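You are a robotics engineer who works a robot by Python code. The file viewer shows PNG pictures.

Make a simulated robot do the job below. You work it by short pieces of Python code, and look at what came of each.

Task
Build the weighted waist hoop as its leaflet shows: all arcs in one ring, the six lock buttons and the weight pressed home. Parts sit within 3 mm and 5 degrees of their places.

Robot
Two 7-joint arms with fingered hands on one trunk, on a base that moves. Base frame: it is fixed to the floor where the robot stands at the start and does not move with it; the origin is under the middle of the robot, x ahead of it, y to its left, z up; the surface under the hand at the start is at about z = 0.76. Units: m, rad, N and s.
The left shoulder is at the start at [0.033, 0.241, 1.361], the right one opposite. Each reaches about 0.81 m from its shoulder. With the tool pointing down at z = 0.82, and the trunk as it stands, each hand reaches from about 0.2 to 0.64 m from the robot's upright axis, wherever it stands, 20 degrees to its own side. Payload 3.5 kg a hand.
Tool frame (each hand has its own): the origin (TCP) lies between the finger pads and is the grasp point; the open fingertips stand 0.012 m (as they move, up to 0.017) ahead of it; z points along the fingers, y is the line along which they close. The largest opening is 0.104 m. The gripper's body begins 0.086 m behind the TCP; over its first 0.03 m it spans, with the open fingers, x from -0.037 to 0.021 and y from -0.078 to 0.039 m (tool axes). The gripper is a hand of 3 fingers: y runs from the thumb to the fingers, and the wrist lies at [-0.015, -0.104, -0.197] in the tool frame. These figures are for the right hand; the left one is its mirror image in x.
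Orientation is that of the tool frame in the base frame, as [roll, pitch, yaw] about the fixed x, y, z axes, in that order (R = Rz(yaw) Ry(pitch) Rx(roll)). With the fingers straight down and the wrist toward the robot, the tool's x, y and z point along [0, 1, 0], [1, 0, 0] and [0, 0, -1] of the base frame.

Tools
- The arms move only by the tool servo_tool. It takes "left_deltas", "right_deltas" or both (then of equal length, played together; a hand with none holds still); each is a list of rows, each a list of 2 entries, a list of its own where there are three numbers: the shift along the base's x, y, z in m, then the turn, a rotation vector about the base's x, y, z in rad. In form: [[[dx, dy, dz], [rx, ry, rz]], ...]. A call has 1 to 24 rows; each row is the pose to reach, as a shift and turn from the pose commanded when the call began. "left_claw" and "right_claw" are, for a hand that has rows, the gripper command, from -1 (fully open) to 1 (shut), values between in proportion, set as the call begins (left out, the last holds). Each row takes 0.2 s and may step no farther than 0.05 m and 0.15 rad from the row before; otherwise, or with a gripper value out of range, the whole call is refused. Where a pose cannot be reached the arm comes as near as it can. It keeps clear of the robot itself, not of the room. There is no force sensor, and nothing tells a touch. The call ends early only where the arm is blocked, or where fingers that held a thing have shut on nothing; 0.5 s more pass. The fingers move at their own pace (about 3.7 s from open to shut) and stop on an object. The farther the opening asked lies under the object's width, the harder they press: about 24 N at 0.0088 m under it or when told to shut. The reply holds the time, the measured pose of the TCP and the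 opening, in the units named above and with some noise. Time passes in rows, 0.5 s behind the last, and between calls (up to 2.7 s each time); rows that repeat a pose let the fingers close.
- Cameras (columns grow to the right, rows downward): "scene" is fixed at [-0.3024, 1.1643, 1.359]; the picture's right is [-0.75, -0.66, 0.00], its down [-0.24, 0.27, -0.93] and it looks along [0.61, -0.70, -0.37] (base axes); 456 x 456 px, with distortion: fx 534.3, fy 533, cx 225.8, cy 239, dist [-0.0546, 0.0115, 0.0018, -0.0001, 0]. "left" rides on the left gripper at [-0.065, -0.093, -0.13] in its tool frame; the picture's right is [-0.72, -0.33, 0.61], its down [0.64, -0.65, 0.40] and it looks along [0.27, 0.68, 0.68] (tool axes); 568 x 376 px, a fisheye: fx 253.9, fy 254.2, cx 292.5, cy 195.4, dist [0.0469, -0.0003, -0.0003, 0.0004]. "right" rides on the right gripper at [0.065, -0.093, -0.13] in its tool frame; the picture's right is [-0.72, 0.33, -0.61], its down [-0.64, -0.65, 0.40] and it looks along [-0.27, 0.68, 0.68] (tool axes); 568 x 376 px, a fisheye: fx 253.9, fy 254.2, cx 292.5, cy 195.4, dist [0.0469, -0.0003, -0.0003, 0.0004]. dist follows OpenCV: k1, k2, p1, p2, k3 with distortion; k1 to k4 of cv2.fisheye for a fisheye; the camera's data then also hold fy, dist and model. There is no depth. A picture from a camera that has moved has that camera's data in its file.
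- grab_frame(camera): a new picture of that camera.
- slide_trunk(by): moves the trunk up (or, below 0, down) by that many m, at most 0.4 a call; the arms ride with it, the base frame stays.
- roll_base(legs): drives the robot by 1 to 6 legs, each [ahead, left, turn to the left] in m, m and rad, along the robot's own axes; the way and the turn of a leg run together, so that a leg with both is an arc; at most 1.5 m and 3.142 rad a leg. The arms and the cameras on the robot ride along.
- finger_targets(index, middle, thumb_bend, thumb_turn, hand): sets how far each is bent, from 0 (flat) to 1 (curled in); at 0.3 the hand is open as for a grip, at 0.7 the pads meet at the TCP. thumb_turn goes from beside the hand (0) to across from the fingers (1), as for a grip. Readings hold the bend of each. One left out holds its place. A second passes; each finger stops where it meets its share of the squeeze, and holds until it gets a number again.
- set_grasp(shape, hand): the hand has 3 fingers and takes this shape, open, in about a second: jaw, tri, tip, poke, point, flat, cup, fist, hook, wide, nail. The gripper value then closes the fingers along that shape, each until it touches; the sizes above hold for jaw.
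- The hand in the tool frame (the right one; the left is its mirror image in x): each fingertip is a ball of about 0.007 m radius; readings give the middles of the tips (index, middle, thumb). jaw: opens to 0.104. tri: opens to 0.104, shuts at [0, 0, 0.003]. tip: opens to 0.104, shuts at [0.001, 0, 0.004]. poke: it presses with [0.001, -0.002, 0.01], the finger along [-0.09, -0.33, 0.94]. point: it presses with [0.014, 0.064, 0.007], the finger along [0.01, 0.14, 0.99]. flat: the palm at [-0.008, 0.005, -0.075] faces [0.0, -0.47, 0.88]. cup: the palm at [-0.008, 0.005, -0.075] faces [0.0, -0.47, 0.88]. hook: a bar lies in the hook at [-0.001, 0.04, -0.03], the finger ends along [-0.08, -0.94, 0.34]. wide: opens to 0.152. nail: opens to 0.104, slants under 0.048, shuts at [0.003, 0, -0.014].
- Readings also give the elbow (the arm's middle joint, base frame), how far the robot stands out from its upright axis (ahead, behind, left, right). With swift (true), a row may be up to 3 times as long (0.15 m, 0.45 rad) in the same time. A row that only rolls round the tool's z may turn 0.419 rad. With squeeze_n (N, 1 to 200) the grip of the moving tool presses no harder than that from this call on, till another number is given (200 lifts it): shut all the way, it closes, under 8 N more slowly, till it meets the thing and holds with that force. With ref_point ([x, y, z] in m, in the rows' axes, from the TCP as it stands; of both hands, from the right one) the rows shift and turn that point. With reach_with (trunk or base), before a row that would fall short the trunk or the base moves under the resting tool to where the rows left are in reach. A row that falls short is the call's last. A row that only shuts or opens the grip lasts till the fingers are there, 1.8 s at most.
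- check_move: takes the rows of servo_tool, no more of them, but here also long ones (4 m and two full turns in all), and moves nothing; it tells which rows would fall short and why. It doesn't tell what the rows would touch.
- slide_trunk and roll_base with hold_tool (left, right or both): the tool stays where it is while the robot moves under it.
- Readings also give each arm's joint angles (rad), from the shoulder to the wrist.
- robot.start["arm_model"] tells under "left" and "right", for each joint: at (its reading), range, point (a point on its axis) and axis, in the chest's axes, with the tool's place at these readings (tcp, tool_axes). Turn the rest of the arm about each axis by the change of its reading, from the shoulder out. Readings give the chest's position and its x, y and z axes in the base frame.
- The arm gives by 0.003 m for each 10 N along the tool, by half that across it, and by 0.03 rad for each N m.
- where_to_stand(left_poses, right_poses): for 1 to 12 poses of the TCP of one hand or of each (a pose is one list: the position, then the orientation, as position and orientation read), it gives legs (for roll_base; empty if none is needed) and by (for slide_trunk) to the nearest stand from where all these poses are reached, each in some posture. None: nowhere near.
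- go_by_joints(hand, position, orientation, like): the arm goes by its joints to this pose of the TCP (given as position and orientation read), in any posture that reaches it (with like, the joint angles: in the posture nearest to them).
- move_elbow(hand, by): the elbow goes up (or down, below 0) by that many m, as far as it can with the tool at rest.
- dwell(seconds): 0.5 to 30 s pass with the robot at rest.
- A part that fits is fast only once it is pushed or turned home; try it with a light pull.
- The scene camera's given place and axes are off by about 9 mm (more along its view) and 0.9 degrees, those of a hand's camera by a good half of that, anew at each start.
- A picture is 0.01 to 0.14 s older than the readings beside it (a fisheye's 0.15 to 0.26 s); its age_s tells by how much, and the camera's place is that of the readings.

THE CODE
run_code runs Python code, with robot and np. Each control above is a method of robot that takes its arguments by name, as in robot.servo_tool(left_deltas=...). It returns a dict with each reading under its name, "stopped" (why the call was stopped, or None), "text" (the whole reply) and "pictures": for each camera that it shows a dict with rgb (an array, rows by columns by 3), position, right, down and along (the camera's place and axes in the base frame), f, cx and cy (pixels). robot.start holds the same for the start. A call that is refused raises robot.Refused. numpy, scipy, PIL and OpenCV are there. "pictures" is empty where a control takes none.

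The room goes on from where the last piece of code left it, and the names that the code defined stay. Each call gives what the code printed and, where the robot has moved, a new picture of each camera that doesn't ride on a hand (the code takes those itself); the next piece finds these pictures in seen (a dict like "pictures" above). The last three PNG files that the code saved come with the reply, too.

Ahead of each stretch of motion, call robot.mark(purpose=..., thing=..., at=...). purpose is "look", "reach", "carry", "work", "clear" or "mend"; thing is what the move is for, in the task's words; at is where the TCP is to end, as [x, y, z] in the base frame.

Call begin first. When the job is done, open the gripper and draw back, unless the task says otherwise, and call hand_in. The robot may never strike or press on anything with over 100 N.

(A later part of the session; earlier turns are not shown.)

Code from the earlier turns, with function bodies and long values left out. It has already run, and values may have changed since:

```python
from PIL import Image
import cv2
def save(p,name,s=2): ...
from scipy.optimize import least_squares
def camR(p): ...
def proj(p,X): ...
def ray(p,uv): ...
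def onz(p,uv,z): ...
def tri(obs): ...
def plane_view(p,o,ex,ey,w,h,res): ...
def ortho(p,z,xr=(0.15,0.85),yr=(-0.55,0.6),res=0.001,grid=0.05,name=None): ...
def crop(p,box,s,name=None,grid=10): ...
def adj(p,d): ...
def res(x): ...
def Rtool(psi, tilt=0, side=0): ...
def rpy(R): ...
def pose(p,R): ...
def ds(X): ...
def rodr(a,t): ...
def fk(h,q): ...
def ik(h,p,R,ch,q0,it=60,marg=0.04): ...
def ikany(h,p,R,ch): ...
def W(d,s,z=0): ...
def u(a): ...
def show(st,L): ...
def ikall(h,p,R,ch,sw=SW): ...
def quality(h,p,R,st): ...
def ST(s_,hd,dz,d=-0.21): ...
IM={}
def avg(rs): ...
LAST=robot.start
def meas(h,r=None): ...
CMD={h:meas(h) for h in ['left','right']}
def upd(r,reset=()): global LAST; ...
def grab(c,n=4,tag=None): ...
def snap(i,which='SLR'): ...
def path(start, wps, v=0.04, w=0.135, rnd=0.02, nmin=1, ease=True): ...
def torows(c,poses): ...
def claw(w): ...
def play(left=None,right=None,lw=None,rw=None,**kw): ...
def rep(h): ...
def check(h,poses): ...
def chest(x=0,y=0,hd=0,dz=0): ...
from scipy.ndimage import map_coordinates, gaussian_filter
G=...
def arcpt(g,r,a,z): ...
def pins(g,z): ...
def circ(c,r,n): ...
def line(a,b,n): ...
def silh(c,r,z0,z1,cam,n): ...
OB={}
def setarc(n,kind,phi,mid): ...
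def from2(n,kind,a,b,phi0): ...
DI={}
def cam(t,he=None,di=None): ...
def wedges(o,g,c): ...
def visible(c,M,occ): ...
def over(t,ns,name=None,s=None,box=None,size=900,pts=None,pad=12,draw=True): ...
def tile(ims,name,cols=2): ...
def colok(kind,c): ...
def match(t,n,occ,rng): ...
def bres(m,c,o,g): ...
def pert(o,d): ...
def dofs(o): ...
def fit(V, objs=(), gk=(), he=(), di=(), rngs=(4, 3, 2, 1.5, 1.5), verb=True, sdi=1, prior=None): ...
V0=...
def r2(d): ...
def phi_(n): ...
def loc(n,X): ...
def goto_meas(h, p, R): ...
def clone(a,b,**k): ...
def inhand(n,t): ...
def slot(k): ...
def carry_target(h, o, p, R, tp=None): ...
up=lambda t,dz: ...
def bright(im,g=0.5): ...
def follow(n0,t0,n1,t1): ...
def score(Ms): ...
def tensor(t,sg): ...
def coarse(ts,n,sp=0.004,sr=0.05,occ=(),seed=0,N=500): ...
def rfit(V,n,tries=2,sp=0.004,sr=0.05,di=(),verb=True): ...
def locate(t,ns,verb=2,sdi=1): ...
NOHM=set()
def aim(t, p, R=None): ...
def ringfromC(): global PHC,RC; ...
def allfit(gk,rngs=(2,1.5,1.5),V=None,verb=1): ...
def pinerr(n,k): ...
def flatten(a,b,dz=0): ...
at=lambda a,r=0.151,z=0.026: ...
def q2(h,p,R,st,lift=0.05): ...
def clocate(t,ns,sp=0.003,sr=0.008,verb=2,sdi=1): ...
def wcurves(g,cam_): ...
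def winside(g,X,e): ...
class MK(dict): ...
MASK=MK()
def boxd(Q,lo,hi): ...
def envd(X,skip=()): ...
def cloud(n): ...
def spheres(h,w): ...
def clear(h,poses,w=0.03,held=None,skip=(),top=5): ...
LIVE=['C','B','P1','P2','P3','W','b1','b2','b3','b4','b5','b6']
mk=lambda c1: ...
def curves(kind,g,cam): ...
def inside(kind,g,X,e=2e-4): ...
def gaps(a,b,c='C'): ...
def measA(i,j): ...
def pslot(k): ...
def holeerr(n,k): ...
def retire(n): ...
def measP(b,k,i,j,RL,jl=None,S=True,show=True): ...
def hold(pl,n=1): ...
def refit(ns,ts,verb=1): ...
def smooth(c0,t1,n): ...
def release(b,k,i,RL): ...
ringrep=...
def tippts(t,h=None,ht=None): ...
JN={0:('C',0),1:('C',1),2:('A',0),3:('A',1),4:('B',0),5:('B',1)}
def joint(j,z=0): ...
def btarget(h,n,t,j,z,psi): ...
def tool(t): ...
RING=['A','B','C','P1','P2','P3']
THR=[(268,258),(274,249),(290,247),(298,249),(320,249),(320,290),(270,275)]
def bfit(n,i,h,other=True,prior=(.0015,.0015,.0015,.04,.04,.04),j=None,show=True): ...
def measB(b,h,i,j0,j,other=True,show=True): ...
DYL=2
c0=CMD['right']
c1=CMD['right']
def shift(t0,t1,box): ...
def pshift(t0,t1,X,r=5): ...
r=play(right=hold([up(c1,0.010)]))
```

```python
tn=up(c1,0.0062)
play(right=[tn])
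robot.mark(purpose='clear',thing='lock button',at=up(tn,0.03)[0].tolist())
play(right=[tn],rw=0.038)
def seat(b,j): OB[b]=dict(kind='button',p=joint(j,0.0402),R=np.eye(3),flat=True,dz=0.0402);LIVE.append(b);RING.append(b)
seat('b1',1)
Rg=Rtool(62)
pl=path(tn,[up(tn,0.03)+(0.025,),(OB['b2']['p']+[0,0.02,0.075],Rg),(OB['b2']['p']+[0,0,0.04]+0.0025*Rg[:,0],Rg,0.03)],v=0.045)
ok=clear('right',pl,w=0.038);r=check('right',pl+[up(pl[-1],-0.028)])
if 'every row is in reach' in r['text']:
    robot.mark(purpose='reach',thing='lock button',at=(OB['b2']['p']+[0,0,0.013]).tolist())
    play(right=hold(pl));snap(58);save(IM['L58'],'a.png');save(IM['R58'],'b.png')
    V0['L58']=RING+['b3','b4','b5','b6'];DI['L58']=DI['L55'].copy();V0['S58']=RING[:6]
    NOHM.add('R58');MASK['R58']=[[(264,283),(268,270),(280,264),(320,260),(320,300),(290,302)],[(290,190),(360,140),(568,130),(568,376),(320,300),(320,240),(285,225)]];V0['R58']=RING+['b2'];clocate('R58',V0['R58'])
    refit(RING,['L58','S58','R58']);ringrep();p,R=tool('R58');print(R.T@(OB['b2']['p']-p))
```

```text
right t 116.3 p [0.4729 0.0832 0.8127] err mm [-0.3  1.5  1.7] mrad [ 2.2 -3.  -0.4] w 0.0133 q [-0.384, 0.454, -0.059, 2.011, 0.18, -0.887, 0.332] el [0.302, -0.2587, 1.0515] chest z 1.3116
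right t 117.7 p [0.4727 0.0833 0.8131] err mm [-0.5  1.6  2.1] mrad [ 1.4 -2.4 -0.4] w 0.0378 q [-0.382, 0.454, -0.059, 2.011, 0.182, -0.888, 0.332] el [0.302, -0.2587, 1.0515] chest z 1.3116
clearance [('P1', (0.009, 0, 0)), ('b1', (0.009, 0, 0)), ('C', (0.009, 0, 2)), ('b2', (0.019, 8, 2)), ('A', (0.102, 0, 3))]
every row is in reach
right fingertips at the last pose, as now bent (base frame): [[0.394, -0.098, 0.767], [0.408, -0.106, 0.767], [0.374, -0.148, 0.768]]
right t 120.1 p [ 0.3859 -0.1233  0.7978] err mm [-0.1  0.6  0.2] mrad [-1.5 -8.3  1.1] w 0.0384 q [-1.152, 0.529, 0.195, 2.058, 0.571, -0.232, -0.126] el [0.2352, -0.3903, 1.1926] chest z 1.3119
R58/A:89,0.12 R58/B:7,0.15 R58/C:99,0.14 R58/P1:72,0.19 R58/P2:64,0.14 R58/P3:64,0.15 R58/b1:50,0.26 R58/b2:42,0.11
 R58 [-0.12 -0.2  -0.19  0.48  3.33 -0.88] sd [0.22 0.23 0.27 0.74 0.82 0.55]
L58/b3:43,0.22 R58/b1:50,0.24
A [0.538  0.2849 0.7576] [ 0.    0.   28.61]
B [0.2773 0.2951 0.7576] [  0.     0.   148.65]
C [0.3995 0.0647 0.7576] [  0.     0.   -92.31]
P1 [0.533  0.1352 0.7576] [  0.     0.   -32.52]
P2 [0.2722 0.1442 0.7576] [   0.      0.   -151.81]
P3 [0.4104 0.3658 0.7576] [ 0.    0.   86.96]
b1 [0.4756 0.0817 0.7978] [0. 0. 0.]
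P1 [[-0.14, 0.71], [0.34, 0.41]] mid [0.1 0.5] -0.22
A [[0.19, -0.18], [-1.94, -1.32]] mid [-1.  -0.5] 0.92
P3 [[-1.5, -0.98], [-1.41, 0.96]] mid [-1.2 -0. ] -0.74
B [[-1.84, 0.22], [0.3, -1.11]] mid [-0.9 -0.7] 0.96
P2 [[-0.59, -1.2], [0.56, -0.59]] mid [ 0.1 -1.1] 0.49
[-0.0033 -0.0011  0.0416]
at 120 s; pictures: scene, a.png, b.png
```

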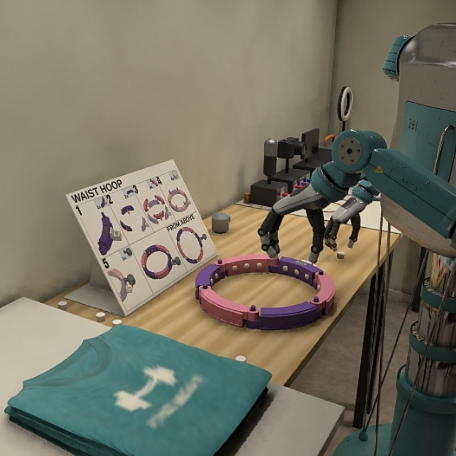

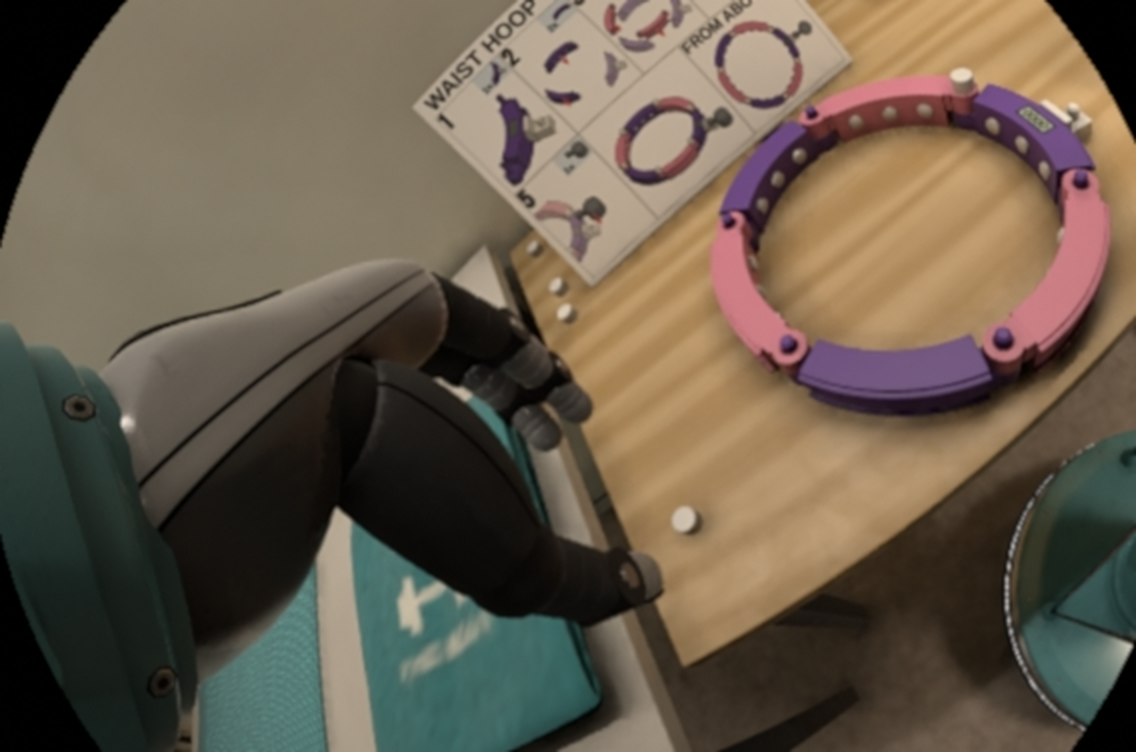

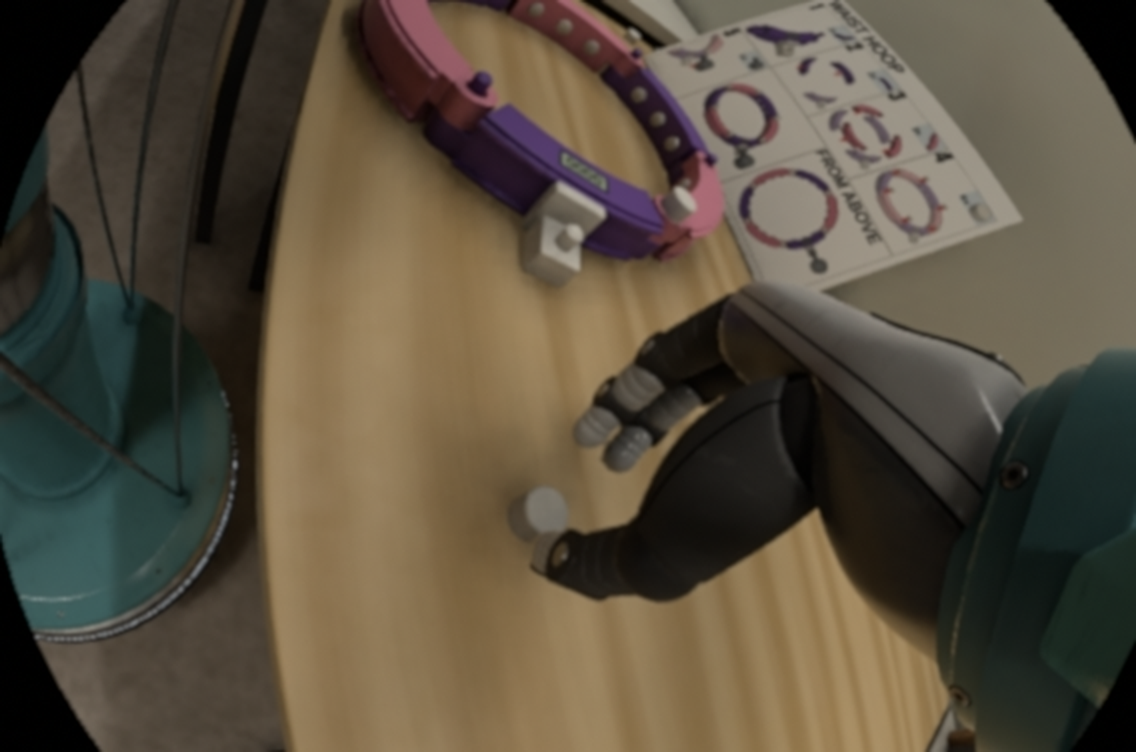

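```python
def setmask(t):
    NOHM.add(t);M=[THR,[(320,150),(568,130),(568,376),(320,300)]]
    MASK[t]=M if t[0]=='R' else [[(585-x,y-DYL) for x,y in m] for m in M]
tg=aim('R58',OB['b2']['p']+[0,0,0.013]+0.0025*Rg[:,0],Rg)
play(right=path(CMD['right'],[tg],v=0.02))
r=play(right=[tg],rw=0);print(r['right_fingertips'])
snap(59,'R');setmask('R59');clocate('R59',RING,verb=0);clone('b2','b2_59');print(inhand('b2_59','R59')[0]);bfit('b2_59',59,'right',False,show=False);OB['b2_59']['flat']=False;retire('b2')
tg=btarget('right','b2_59','R59',0,0.056,95);c0=CMD['right']
pl=path(c0,[up(c0,0.04)+(0.025,),up(tg,0.016),tg+(0.012,)],v=0.045)
ok=clear('right',pl,w=0.02,held=('b2_59','R59'));r=check('right',pl+[up(tg,-0.025)])
if 'every row is in reach' in r['text'] and ok>0.003 and 0.009<LAST['right_width']<0.02:
    robot.mark(purpose='carry',thing='lock button',at=up(tg,-0.016)[0].tolist())
    r=play(right=hold(pl));print(r['right_fingertips']);snap(60);save(IM['R60'],'c.png')
    measB('b2','right',60,59,0,other=False)
```

```text
right t 121.3 p [ 0.3867 -0.1239  0.7725] err mm [0.1 1.4 3.5] mrad [ 0.4 -7.   0.1] w 0.0385 q [-1.077, 0.538, 0.129, 1.95, 0.567, -0.182, -0.134] el [0.2431, -0.3805, 1.1772] chest z 1.312
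right t 123.3 p [ 0.3865 -0.1234  0.7726] err mm [-0.1  1.9  3.6] mrad [ 1.2 -7.5  0.1] w 0.0112 q [-1.077, 0.541, 0.127, 1.95, 0.571, -0.18, -0.134] el [0.2433, -0.3796, 1.1764] chest z 1.312
[[0.0039, 0.0097, 0.0053], [-0.012, 0.0116, 0.0043], [0.0004, -0.0157, 0.0035]]
[-0.0028 -0.001   0.0134]
R59/b2_59:16,0.22
b2_59 [ 0.3896 -0.127   0.7576] [0. 0. 0.] sd [0.22 0.23]
in hand [-4.9 -2.  13.4] axis [0. 0. 1.]
clearance [('C', (0.006, 9, 36)), ('P2', (0.014, 9, 36)), ('b1', (0.109, 5, 4)), ('B', (0.109, 9, 3)), ('P1', (0.111, 5, 4))]
every row is in reach
right fingertips at the last pose, as now bent (base frame): [[0.315, 0.097, 0.797], [0.33, 0.101, 0.797], [0.322, 0.072, 0.798]]
right t 125.5 p [0.3203 0.0882 0.8269] err mm [-0.1  1.1  1.9] mrad [-1.5 -1.1  2.3] w 0.0102 q [-0.483, 0.546, -0.288, 2.199, 0.443, -0.871, -0.271] el [0.3024, -0.2889, 1.0744] chest z 1.3118
[[0.0048, 0.01, 0.004], [-0.012, 0.0116, 0.0043], [-0.0018, -0.0157, 0.0037]]
if unmoved [-1.26 -0.94 55.92]
R60/b2_60:12,0.27
b2_60 [0.3233 0.0874 0.8136] [-1.    0.16 33.06] sd [ 0.62  0.96  1.1  38.57 38.26]
in hand [-4.5 -1.6 13.3] axis [-0.007  0.016  1.   ]
base-pin mm [-1.72 -0.54 56.  ]
at 126 s; pictures: scene, c.png, a.png
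```

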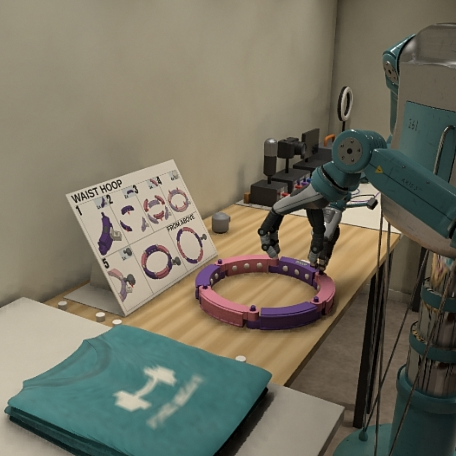

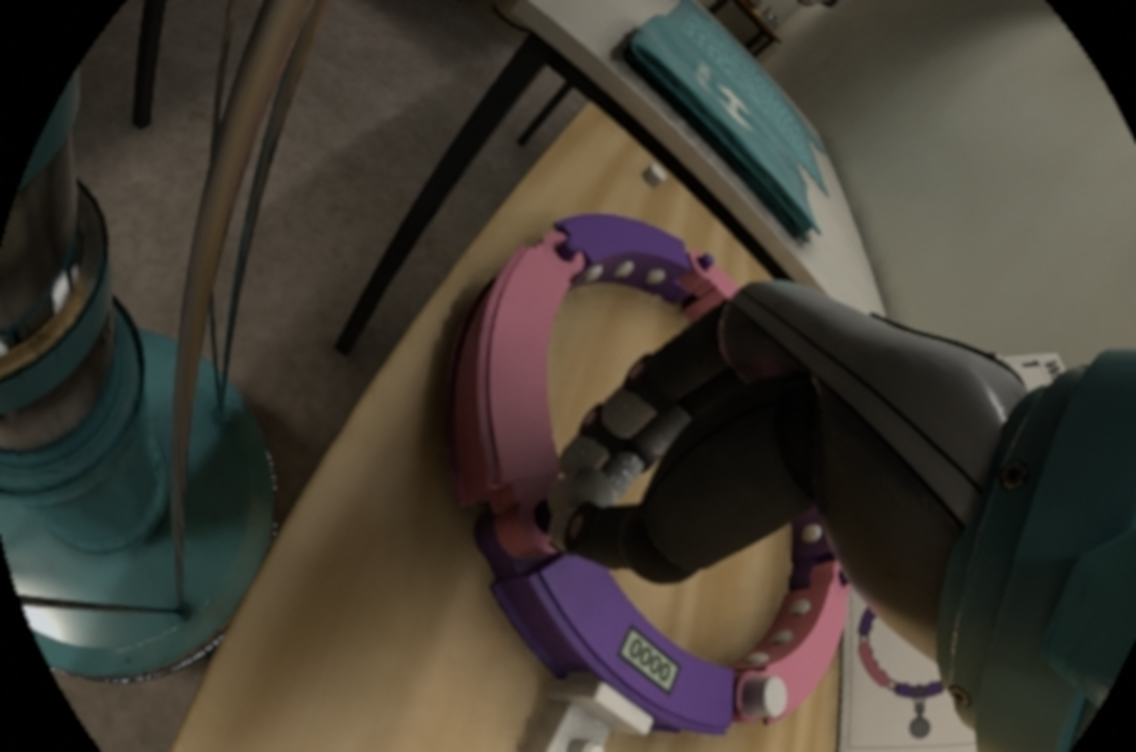

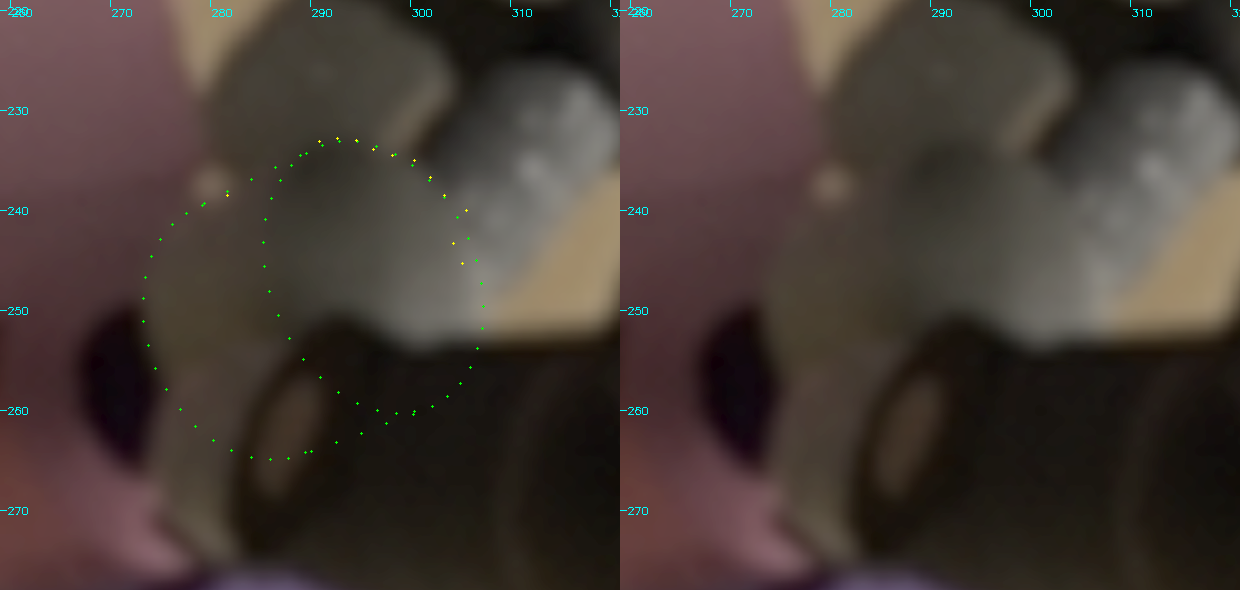

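```python
def bfit(n,i,h,other=True,prior=(.0015,.0015,.001,.04,.04,.04),j=None,show=True):
    a=h[0].upper();o='L' if a=='R' else 'R';t=a+str(i)
    ts=[t]+([o+str(i)] if other else []);V={}
    for x in ts:
        p=dict(IM[x]);u_,v_=proj(cam(x),OB[n]['p']+[0,0,.008]).astype(int);g_=np.clip(230/p['f32'][max(0,v_-6):v_+6,max(0,u_-6):u_+6].mean(),1.5,4)
        p={k:v for k,v in p.items() if k!='sm'};p['f32']=p['f32']*g_;IM[x+'g']=p;DI[x+'g']=DI[x];V[x+'g']=[n]
        if x in NOHM:NOHM.add(x+'g')
        if x in MASK:MASK[x+'g']=MASK[x]
    Ms=fit(V,[n],rngs=(2.5,2,1.5),prior=prior);print('in hand',np.round(inhand(n,t)[0]*1e3,1),'axis',np.round(OB[n]['R'][:,2],3))
    if j is not None: print('base-pin mm',np.round((OB[n]['p']-joint(j))*1e3,2))
    if show: tile([bright(over(m['t'],[n],pad=14,s=10 if m['t'][0]==a else 15,pts=m['uv'] if d else None,draw=d),.6) for d in(1,0) for m in Ms],'a.png',2)
grab('right',14,'R60');measB('b2','right',60,59,0,other=False,show=False);clone('b2_60','tmp')
DI['L60']=DI['L58'].copy();locate('L60',RING,verb=0,sdi=2);bfit('tmp',60,'right',True,j=0)
```

```text
if unmoved [-1.25 -0.96 55.94]
R60g/b2_60:23,0.26
b2_60 [0.3235 0.0875 0.8136] [-1.92 -1.23 33.06] sd [ 0.42  0.75  0.83 33.83 24.67]
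in hand [-4.6 -1.5 13.4] axis [-0.036  0.016  0.999]
base-pin mm [-1.54 -0.44 55.97]
R60g/tmp:22,0.22 L60g/tmp:41,0.58
tmp [0.3238 0.0878 0.8131] [-2.58 -1.81 33.07] sd [ 0.27  0.35  0.27 28.39 22.38]
in hand [-5.  -1.1 13.8] axis [-0.051  0.021  0.998]
base-pin mm [-1.2  -0.07 55.52]
at 126 s; pictures: a.png
```

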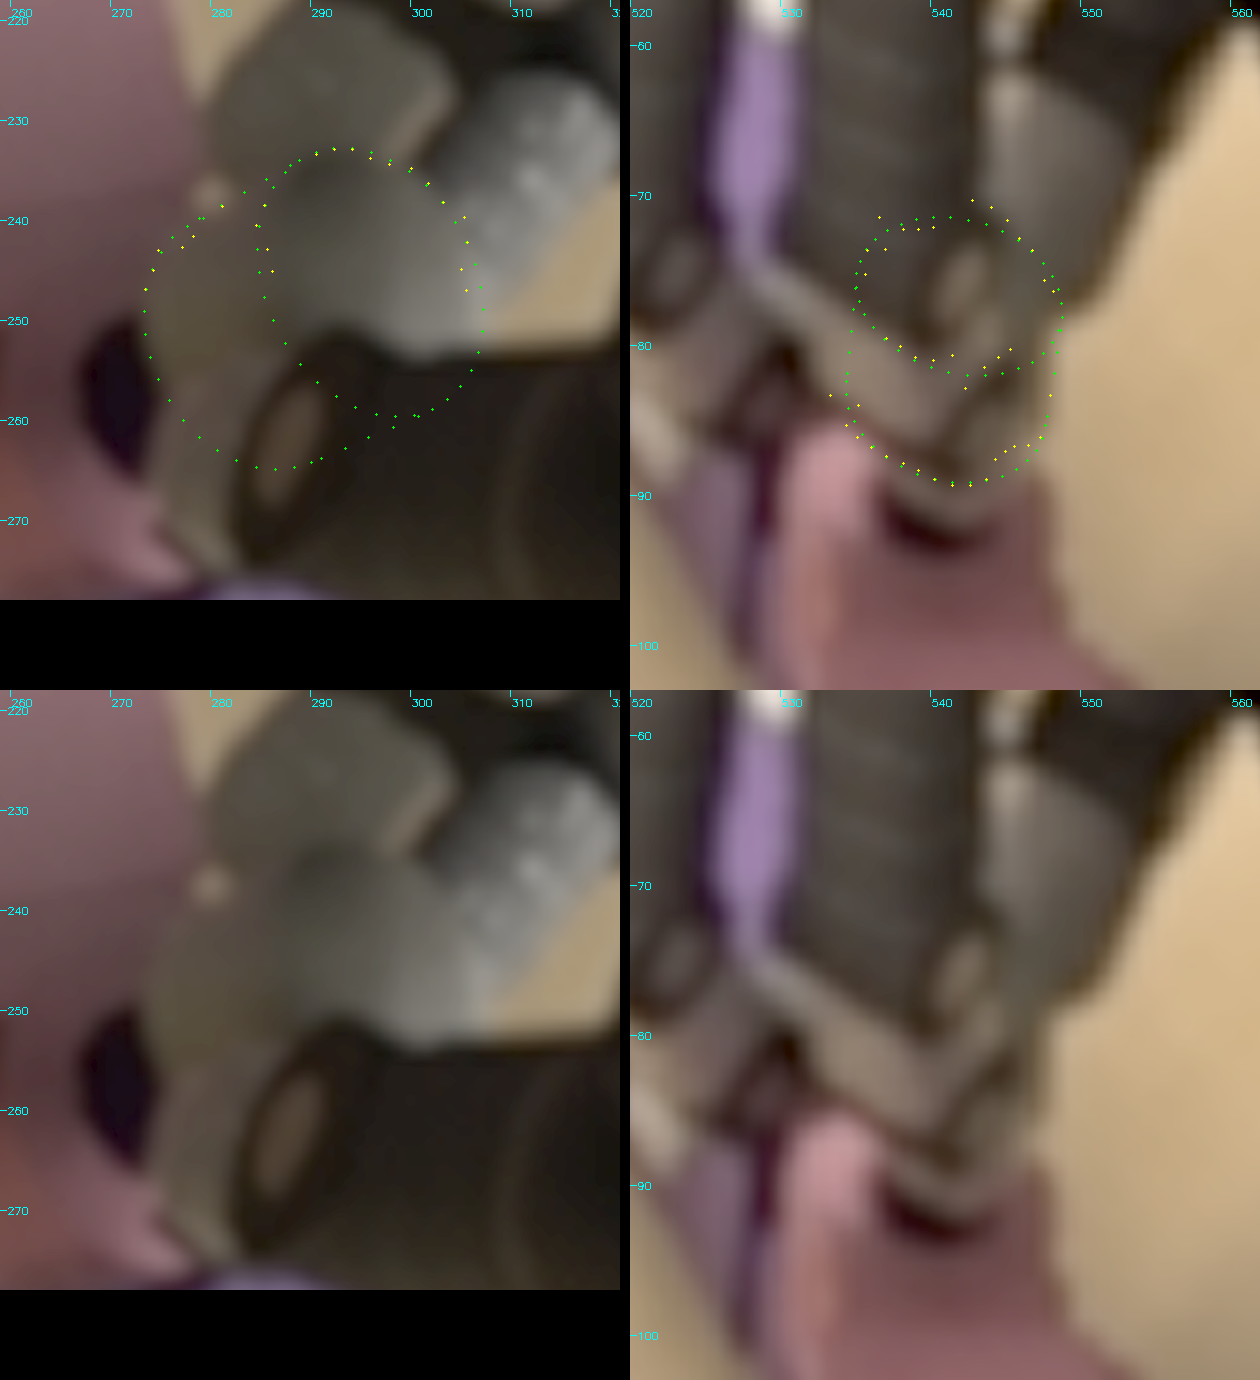

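```python
def engage(b,h,i,j0,j,e=None,other=False):
    a=h[0].upper();e=OB['%s_%d'%(b,j0)]['p']-joint(j) if e is None else np.array(e)
    c0=CMD[h];t1=(c0[0]+[-e[0],-e[1],0.053-e[2]],c0[1])
    r=play(**{h:hold(path(c0,[t1+(0.004,),up(t1,-0.009)+(0.0045,)]))});print(r[h+'_fingertips'])
    grab(h,10,a+str(i))
    if other:snap(i,'L' if a=='R' else 'R')
    measB(b,h,i,j0,j,other=other)
engage('b2','right',61,60,0)
```

```text
right t 126.8 p [0.3227 0.0878 0.8138] err mm [0.7 0.3 0.8] mrad [-1.5 -1.1  2.3] w 0.0104 q [-0.473, 0.545, -0.298, 2.152, 0.452, -0.834, -0.286] el [0.3006, -0.2841, 1.0681] chest z 1.3118
[[0.0055, 0.0107, 0.004], [-0.011, 0.0102, 0.0029], [0.0028, -0.016, 0.0033]]
if unmoved [ 0.36 -0.62 43.53]
R61g/b2_61:23,0.21
b2_61 [0.3242 0.0873 0.8008] [-1.22 -1.15 33.04] sd [ 0.37  0.73  0.81 35.55 27.77]
in hand [-3.4 -1.3 13.7] axis [-0.028  0.007  1.   ]
base-pin mm [-0.85 -0.57 43.2 ]
at 127 s; pictures: scene, a.png
```

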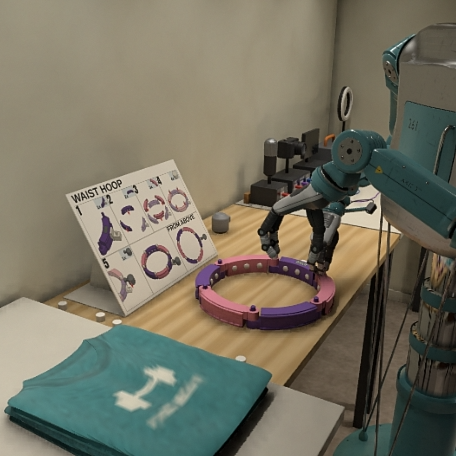

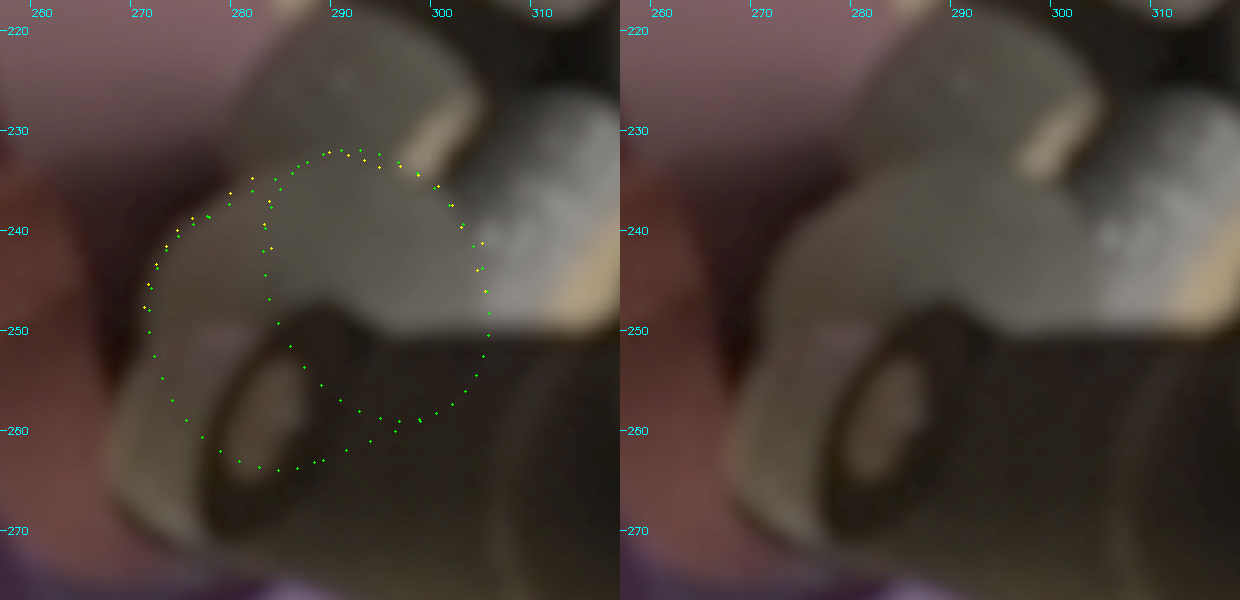

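```python
def presspull(b,h,i,j0,j,over_=0.008):
    a=h[0].upper();z=OB['%s_%d'%(b,j0)]['p'][2]-G['zT'];c0=CMD[h];tn=up(c0,0.0402-z)
    robot.mark(purpose='work',thing='lock button',at=tn[0].tolist())
    tp=up(tn,-over_);r=play(**{h:hold([(c0[0]+(tp[0]-c0[0])*f,c0[1]) for f in(.35,.7,1)])});print(r[h+'_fingertips']);grab(h,8,a+str(i));snap(i,'S');measB(b,h,i,j0,j,other=False,show=False)
    r=play(**{h:hold([up(tn,d) for d in(-0.003,0.001,0.0035)])});grab(h,8,a+str(i+1));snap(i+1,'S')
    t0,t1=a+str(i),a+str(i+1);c=cam(t0)
    n=JN[j][0];X=loc(n,arcpt(G,0,np.sign(JN[j][1]-.5)*0.40,0.04))
    print('arc end shift in hand cam',pshift(t0,t1,X,9),'if loose',np.round(proj(c,X-[0,0,.0035])-proj(c,X),2))
    tile([bright(crop(IM[t],[230,205,335,295],7),.6) for t in(t0,t1)],'a.png')
    return tn
tn=presspull('b2','right',62,61,0)
```

```text
right t 128.1 p [0.3221 0.0897 0.8107] err mm [0.1 2.2 8.6] mrad [ 9.6 -0.2  0.3] w 0.0102 q [-0.469, 0.543, -0.304, 2.135, 0.457, -0.81, -0.291] el [0.304, -0.2848, 1.0684] chest z 1.3113
[[0.009, 0.0068, 0.0024], [-0.0109, 0.0107, 0.0033], [-0.0015, -0.0169, 0.0033]]
if unmoved [-1.76 -0.76 39.87]
R62g/b2_62:17,0.26
b2_62 [0.3254 0.0874 0.7979] [-0.15 -1.51 33.23] sd [ 0.42  0.78  0.84 34.53 21.26]
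in hand [-5.6 -1.3 13.3] axis [-0.023 -0.012  1.   ]
base-pin mm [ 0.41 -0.53 40.3 ]
right t 129.4 p [0.3224 0.0885 0.8148] err mm [0.4 1.  1.2] mrad [ 0.8 -1.9  0.3] w 0.0081 q [-0.475, 0.546, -0.3, 2.152, 0.45, -0.831, -0.283] el [0.3034, -0.2829, 1.0717] chest z 1.3112
arc end shift in hand cam [-0.38 -2.71] if loose [-2.88  0.9 ]
at 129 s; pictures: scene, a.png
```

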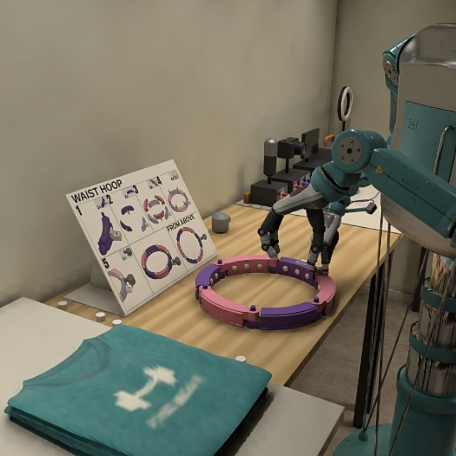

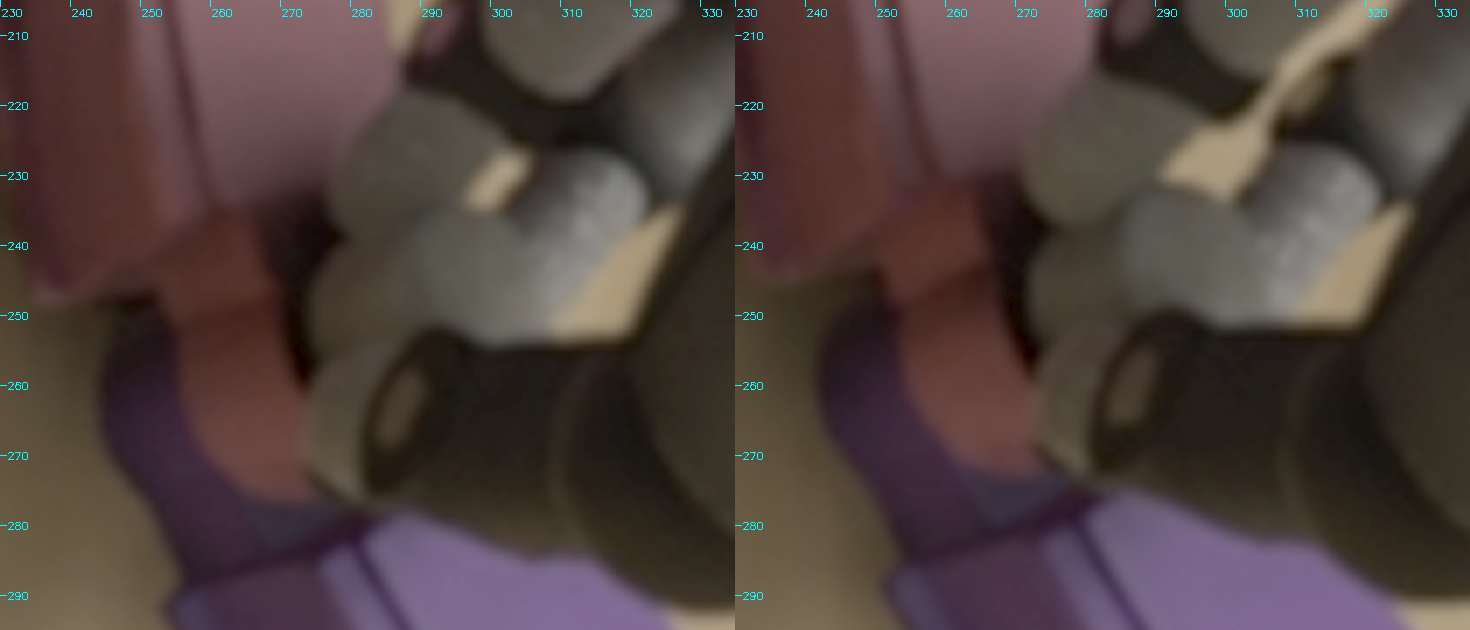

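```python
print('R: button',shift('R62','R63',[270,236,290,252]),'lug',shift('R62','R63',[240,235,268,292]))
print('scene: P2 near joint',shift('S62','S63',[320,276,338,292]),'C',shift('S62','S63',[288,262,302,280]),'far',shift('S62','S63',[200,285,250,325]))
clocate('R63',['B','P3','b6','A'],verb=0);clone('C','tmp',flat=False);rfit({'R63':['tmp']},'tmp',sp=.002,sr=.02);print(loc('tmp',pins(G,0))-loc('C',pins(G,0)))
```

```text
R: button [-3.09 -0.98] lug [-2.6  -3.15]
scene: P2 near joint [ 0.18 -0.7 ] C [ 0.2  -0.14] far [ 0.01 -0.02]
R63/tmp:64,0.12
tmp [0.3985 0.0658 0.7594] [ -0.78  -0.84 -90.99] sd [0.7  0.38 0.65 5.54 8.15 6.16]
[[-0.0015 -0.0006  0.0025]
 [-0.0014  0.0028  0.0005]]
at 129 s; pictures: none, as the robot has not moved
```

```python
play(right=[up(tn,0.0005)])
robot.mark(purpose='clear',thing='lock button',at=up(tn,0.05)[0].tolist())
play(right=[up(tn,0.0005)],rw=0.04);seat('b2',0)
# stands for the left hand
def clr(h,p,R,w,keys=('leaflet','white','shirt','wall')):
    S=spheres(h,w);e=envd(S[:,:3]@R.T+p,skip=LIVE);return min((float((e[k]-S[:,3]).min()),k) for k in keys)
for b in('b3','b4','b5','b6'):
    print(b,ds(OB[b]['p']),[(a,round(clr('left',OB[b]['p']+[0,0,.013],Rtool(a),.036)[0],3)) for a in range(-90,61,10)])
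print('b5 side tilts')
for sd in(-10,-20,10,20):print(sd,[(a,round(clr('left',OB['b5']['p']+[0,0,.013],Rtool(a,0,sd),.036)[0],3)) for a in range(-60,31,10)])
print('right hand',[(a,round(clr('right',OB['b5']['p']+[0,0,.013],Rtool(a),.036)[0],3)) for a in range(-60,41,10)])
```

```text
right t 130.2 p [0.3217 0.0884 0.8126] err mm [-0.3  0.9  2. ] mrad [ 4.7 -0.6 -0.7] w 0.0112 q [-0.473, 0.545, -0.304, 2.143, 0.454, -0.819, -0.288] el [0.3034, -0.2829, 1.0717] chest z 1.3112
right t 131.9 p [0.3222 0.0879 0.8121] err mm [0.2 0.4 1.5] mrad [-1.5 -1.1 -0.7] w 0.0405 q [-0.471, 0.545, -0.304, 2.143, 0.452, -0.824, -0.286] el [0.3023, -0.2834, 1.0674] chest z 1.3112
b3 [0.401 0.431 0.758] [(-90, 0.011), (-80, 0.009), (-70, 0.005), (-60, 0.003), (-50, 0.004), (-40, 0.006), (-30, 0.004), (-20, 0.006), (-10, 0.008), (0, 0.012), (10, 0.019), (20, 0.027), (30, 0.024), (40, 0.019), (50, 0.014), (60, 0.011)]
b4 [0.454 0.425 0.758] [(-90, -0.008), (-80, -0.013), (-70, -0.019), (-60, -0.022), (-50, -0.02), (-40, -0.014), (-30, -0.009), (-20, -0.003), (-10, 0.003), (0, 0.009), (10, 0.014), (20, 0.016), (30, 0.016), (40, 0.01), (50, 0.004), (60, -0.001)]
b5 [0.565 0.43  0.758] [(-90, -0.031), (-80, -0.013), (-70, 0.005), (-60, 0.015), (-50, 0.017), (-40, 0.014), (-30, 0.01), (-20, 0.007), (-10, 0.006), (0, 0.004), (10, 0.004), (20, -0.006), (30, -0.02), (40, -0.029), (50, -0.027), (60, -0.034)]
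b6 [0.103 0.419 0.758] [(-90, 0.025), (-80, 0.024), (-70, 0.025), (-60, 0.026), (-50, 0.029), (-40, 0.032), (-30, 0.036), (-20, 0.041), (-10, 0.046), (0, 0.052), (10, 0.049), (20, 0.042), (30, 0.036), (40, 0.031), (50, 0.027), (60, 0.023)]
b5 side tilts
-10 [(-60, -0.009), (-50, 0.008), (-40, 0.005), (-30, 0.002), (-20, 0.001), (-10, 0.001), (0, 0.002), (10, 0.004), (20, 0.002), (30, -0.008)]
-20 [(-60, -0.04), (-50, -0.017), (-40, -0.006), (-30, -0.007), (-20, -0.006), (-10, -0.004), (0, -0.001), (10, 0.003), (20, 0.009), (30, 0.002)]
10 [(-60, 0.016), (-50, 0.019), (-40, 0.02), (-30, 0.015), (-20, 0.012), (-10, 0.009), (0, 0.001), (10, -0.01), (20, -0.02), (30, -0.031)]
20 [(-60, 0.017), (-50, 0.021), (-40, 0.02), (-30, 0.013), (-20, 0.001), (-10, -0.01), (0, -0.022), (10, -0.034), (20, -0.037), (30, -0.03)]
right hand [(-60, -0.0), (-50, 0.017), (-40, 0.018), (-30, 0.014), (-20, 0.01), (-10, 0.006), (0, -0.004), (10, -0.015), (20, -0.025), (30, -0.033), (40, -0.031)]
at 132 s; pictures: scene
```

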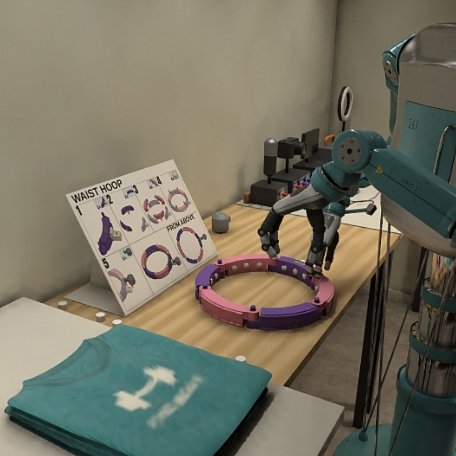

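```python
def mark_pts(t,Xs,box,s,g=1):
    c=cam(t);im=bright(crop(c,box,s),g)
    for q in proj(c,np.array(Xs)): cv2.circle(im,tuple(int(v) for v in np.round((q-box[:2])*s)),2,(255,0,0),-1)
    return im
edge=[W(0.416+f*0.156,0.39,0.757+f*0.264) for f in np.linspace(0,1,12)]+[W(d,0.39,0.758) for d in np.linspace(.416,.6,8)]+[W(d,0.49,0.795) for d in np.linspace(-.125,.63,20)]+[W(.63,s_,.757) for s_ in(.3,.35,.4,.45)]
tile([mark_pts('L14',edge,[195,40,320,170],6),mark_pts('R14',edge,[270,90,430,180],5),mark_pts('L9',edge,[100,250,220,376],6),mark_pts('S0',edge,[15,180,140,330],5)],'a.png')
tile([crop(IM[t],(360,90,456,380),4,grid=20) for t in('S1','S40','S16','S60')],'b.png',4)
print('white leg',tri([(cam('R14'),(68,235)),(cam('R60'),(172,176))]))
for t,uv in[('L14',(428,349)),('L14',(433,310)),('R14',(68,235)),('R60',(172,176)),('R58',(102,121)),('R58',(128,146)),('L10',(458,134)),('R40',(241,145))]:print(t,ds(onz(cam(t),uv,0)))
```

```text
white leg (array([0.0599, 0.5433, 0.0029]), [array([ 1.7, -0. ]), array([-1.2, -1.1])])
L14 [-0.086  0.517  0.   ]
L14 [0.041 0.421 0.   ]
R14 [-0.084  0.521  0.   ]
R60 [-0.071  0.521  0.   ]
R58 [-0.072  0.516 -0.   ]
R58 [0.055 0.41  0.   ]
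L10 [ 0.054 -0.437  0.   ]
R40 [-0.849 -0.349 -0.   ]
at 132 s; pictures: a.png, b.png
```

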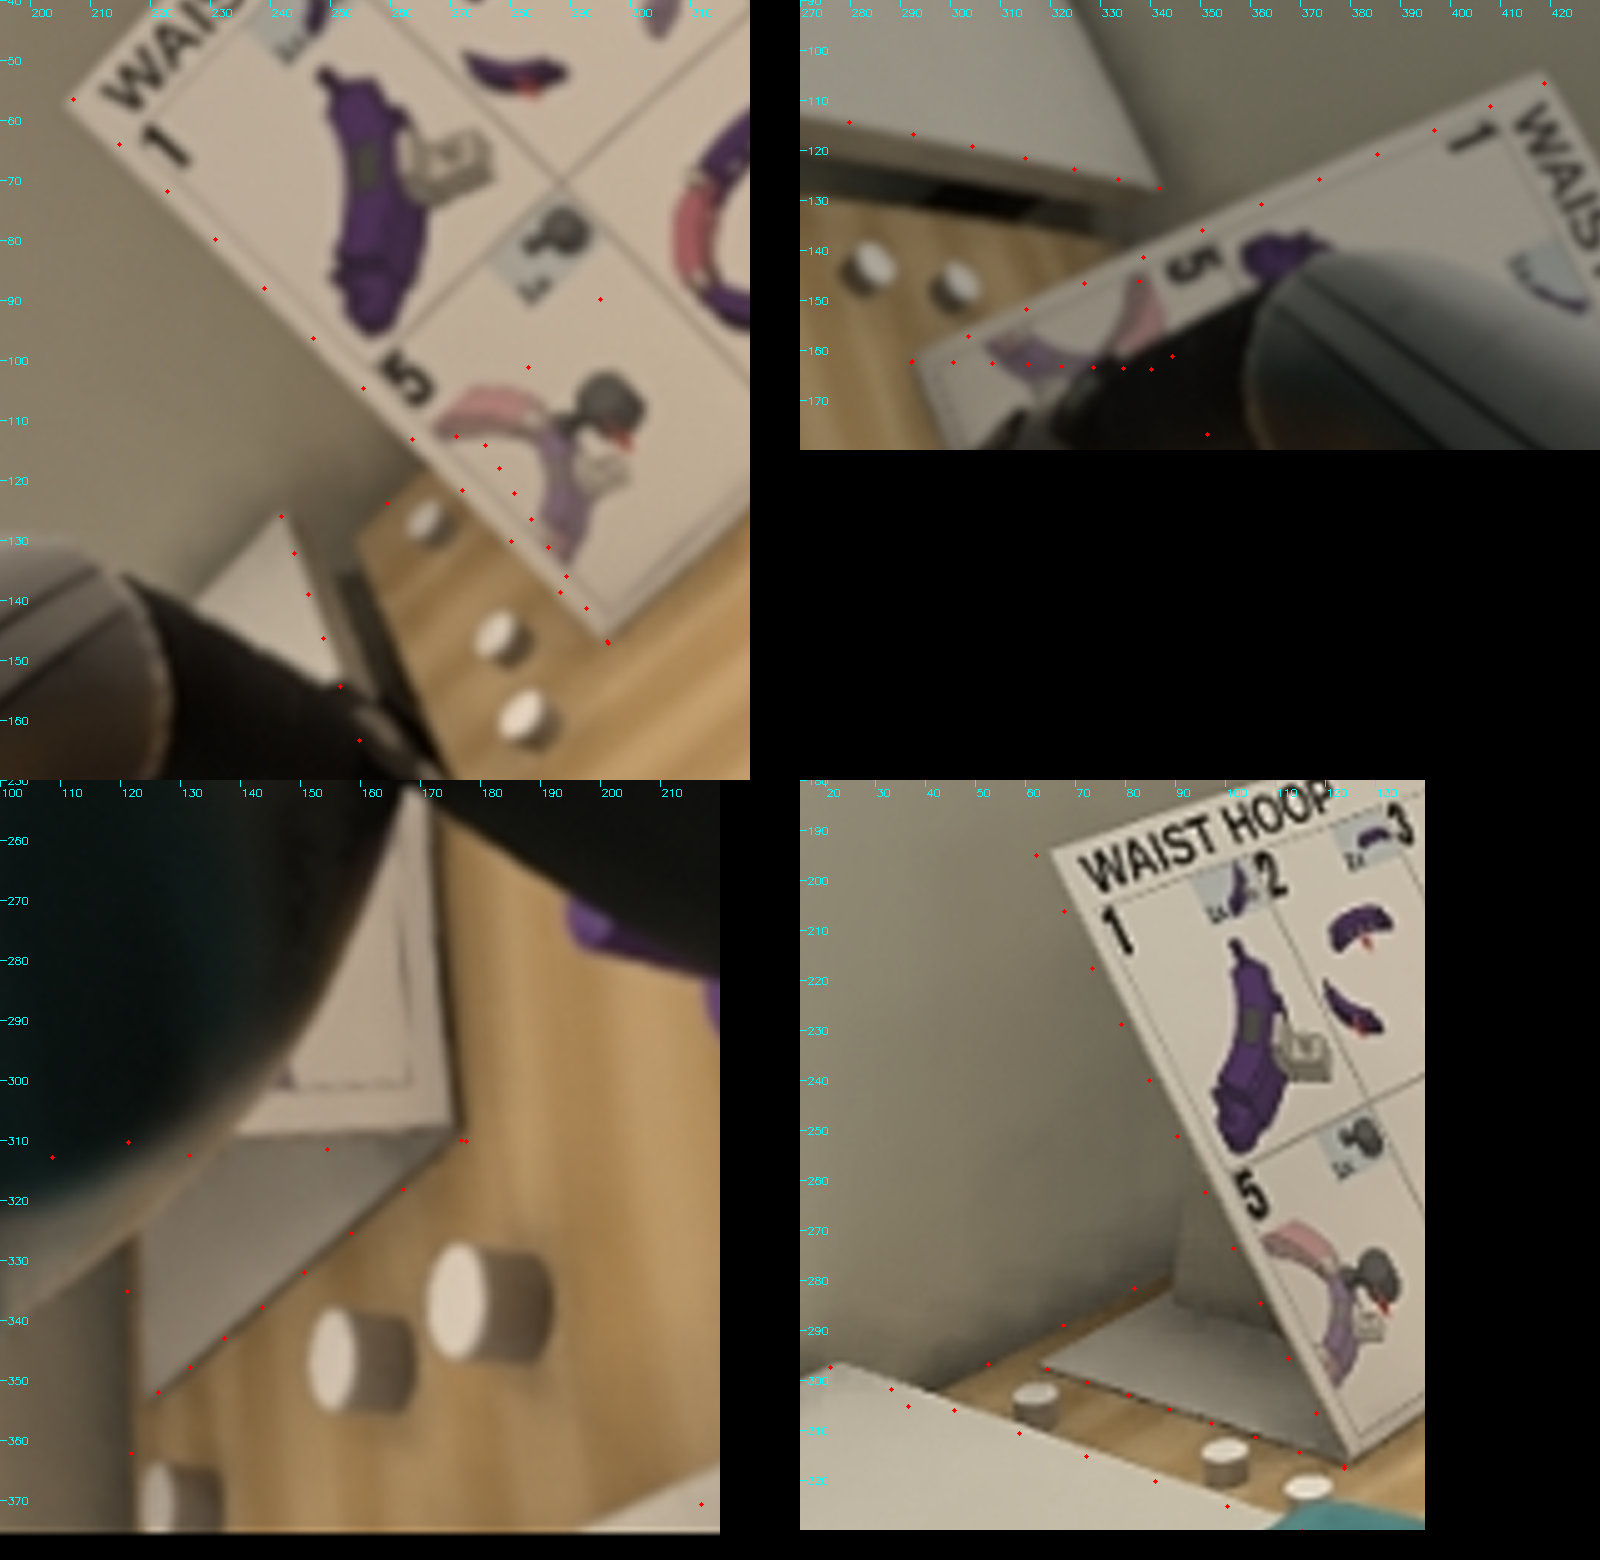

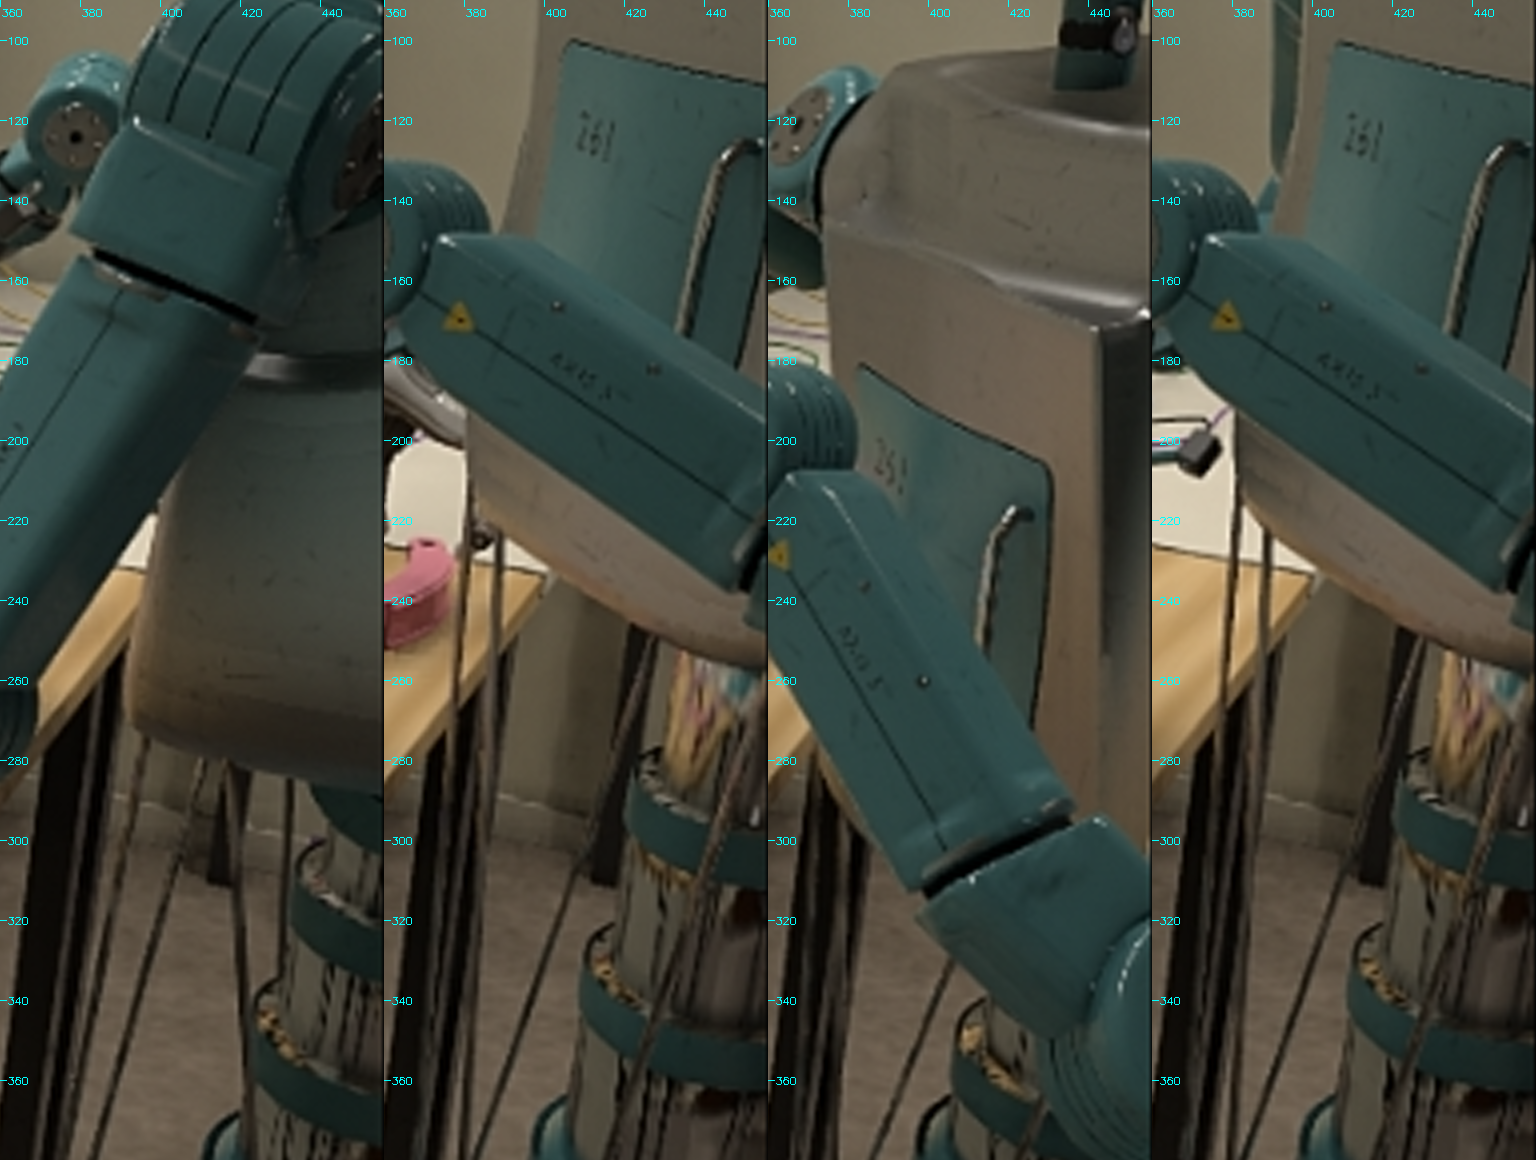

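```python
import inspect
snap(64,'SLR')
for t,n in zip(('S64','L64','R64'),'abc'):
    Image.fromarray(IM[t]['rgb']).resize((IM[t]['rgb'].shape[1]*2,IM[t]['rgb'].shape[0]*2),Image.LANCZOS).save(n+'.png')
```

```text
at 132 s; pictures: a.png, b.png, c.png
```

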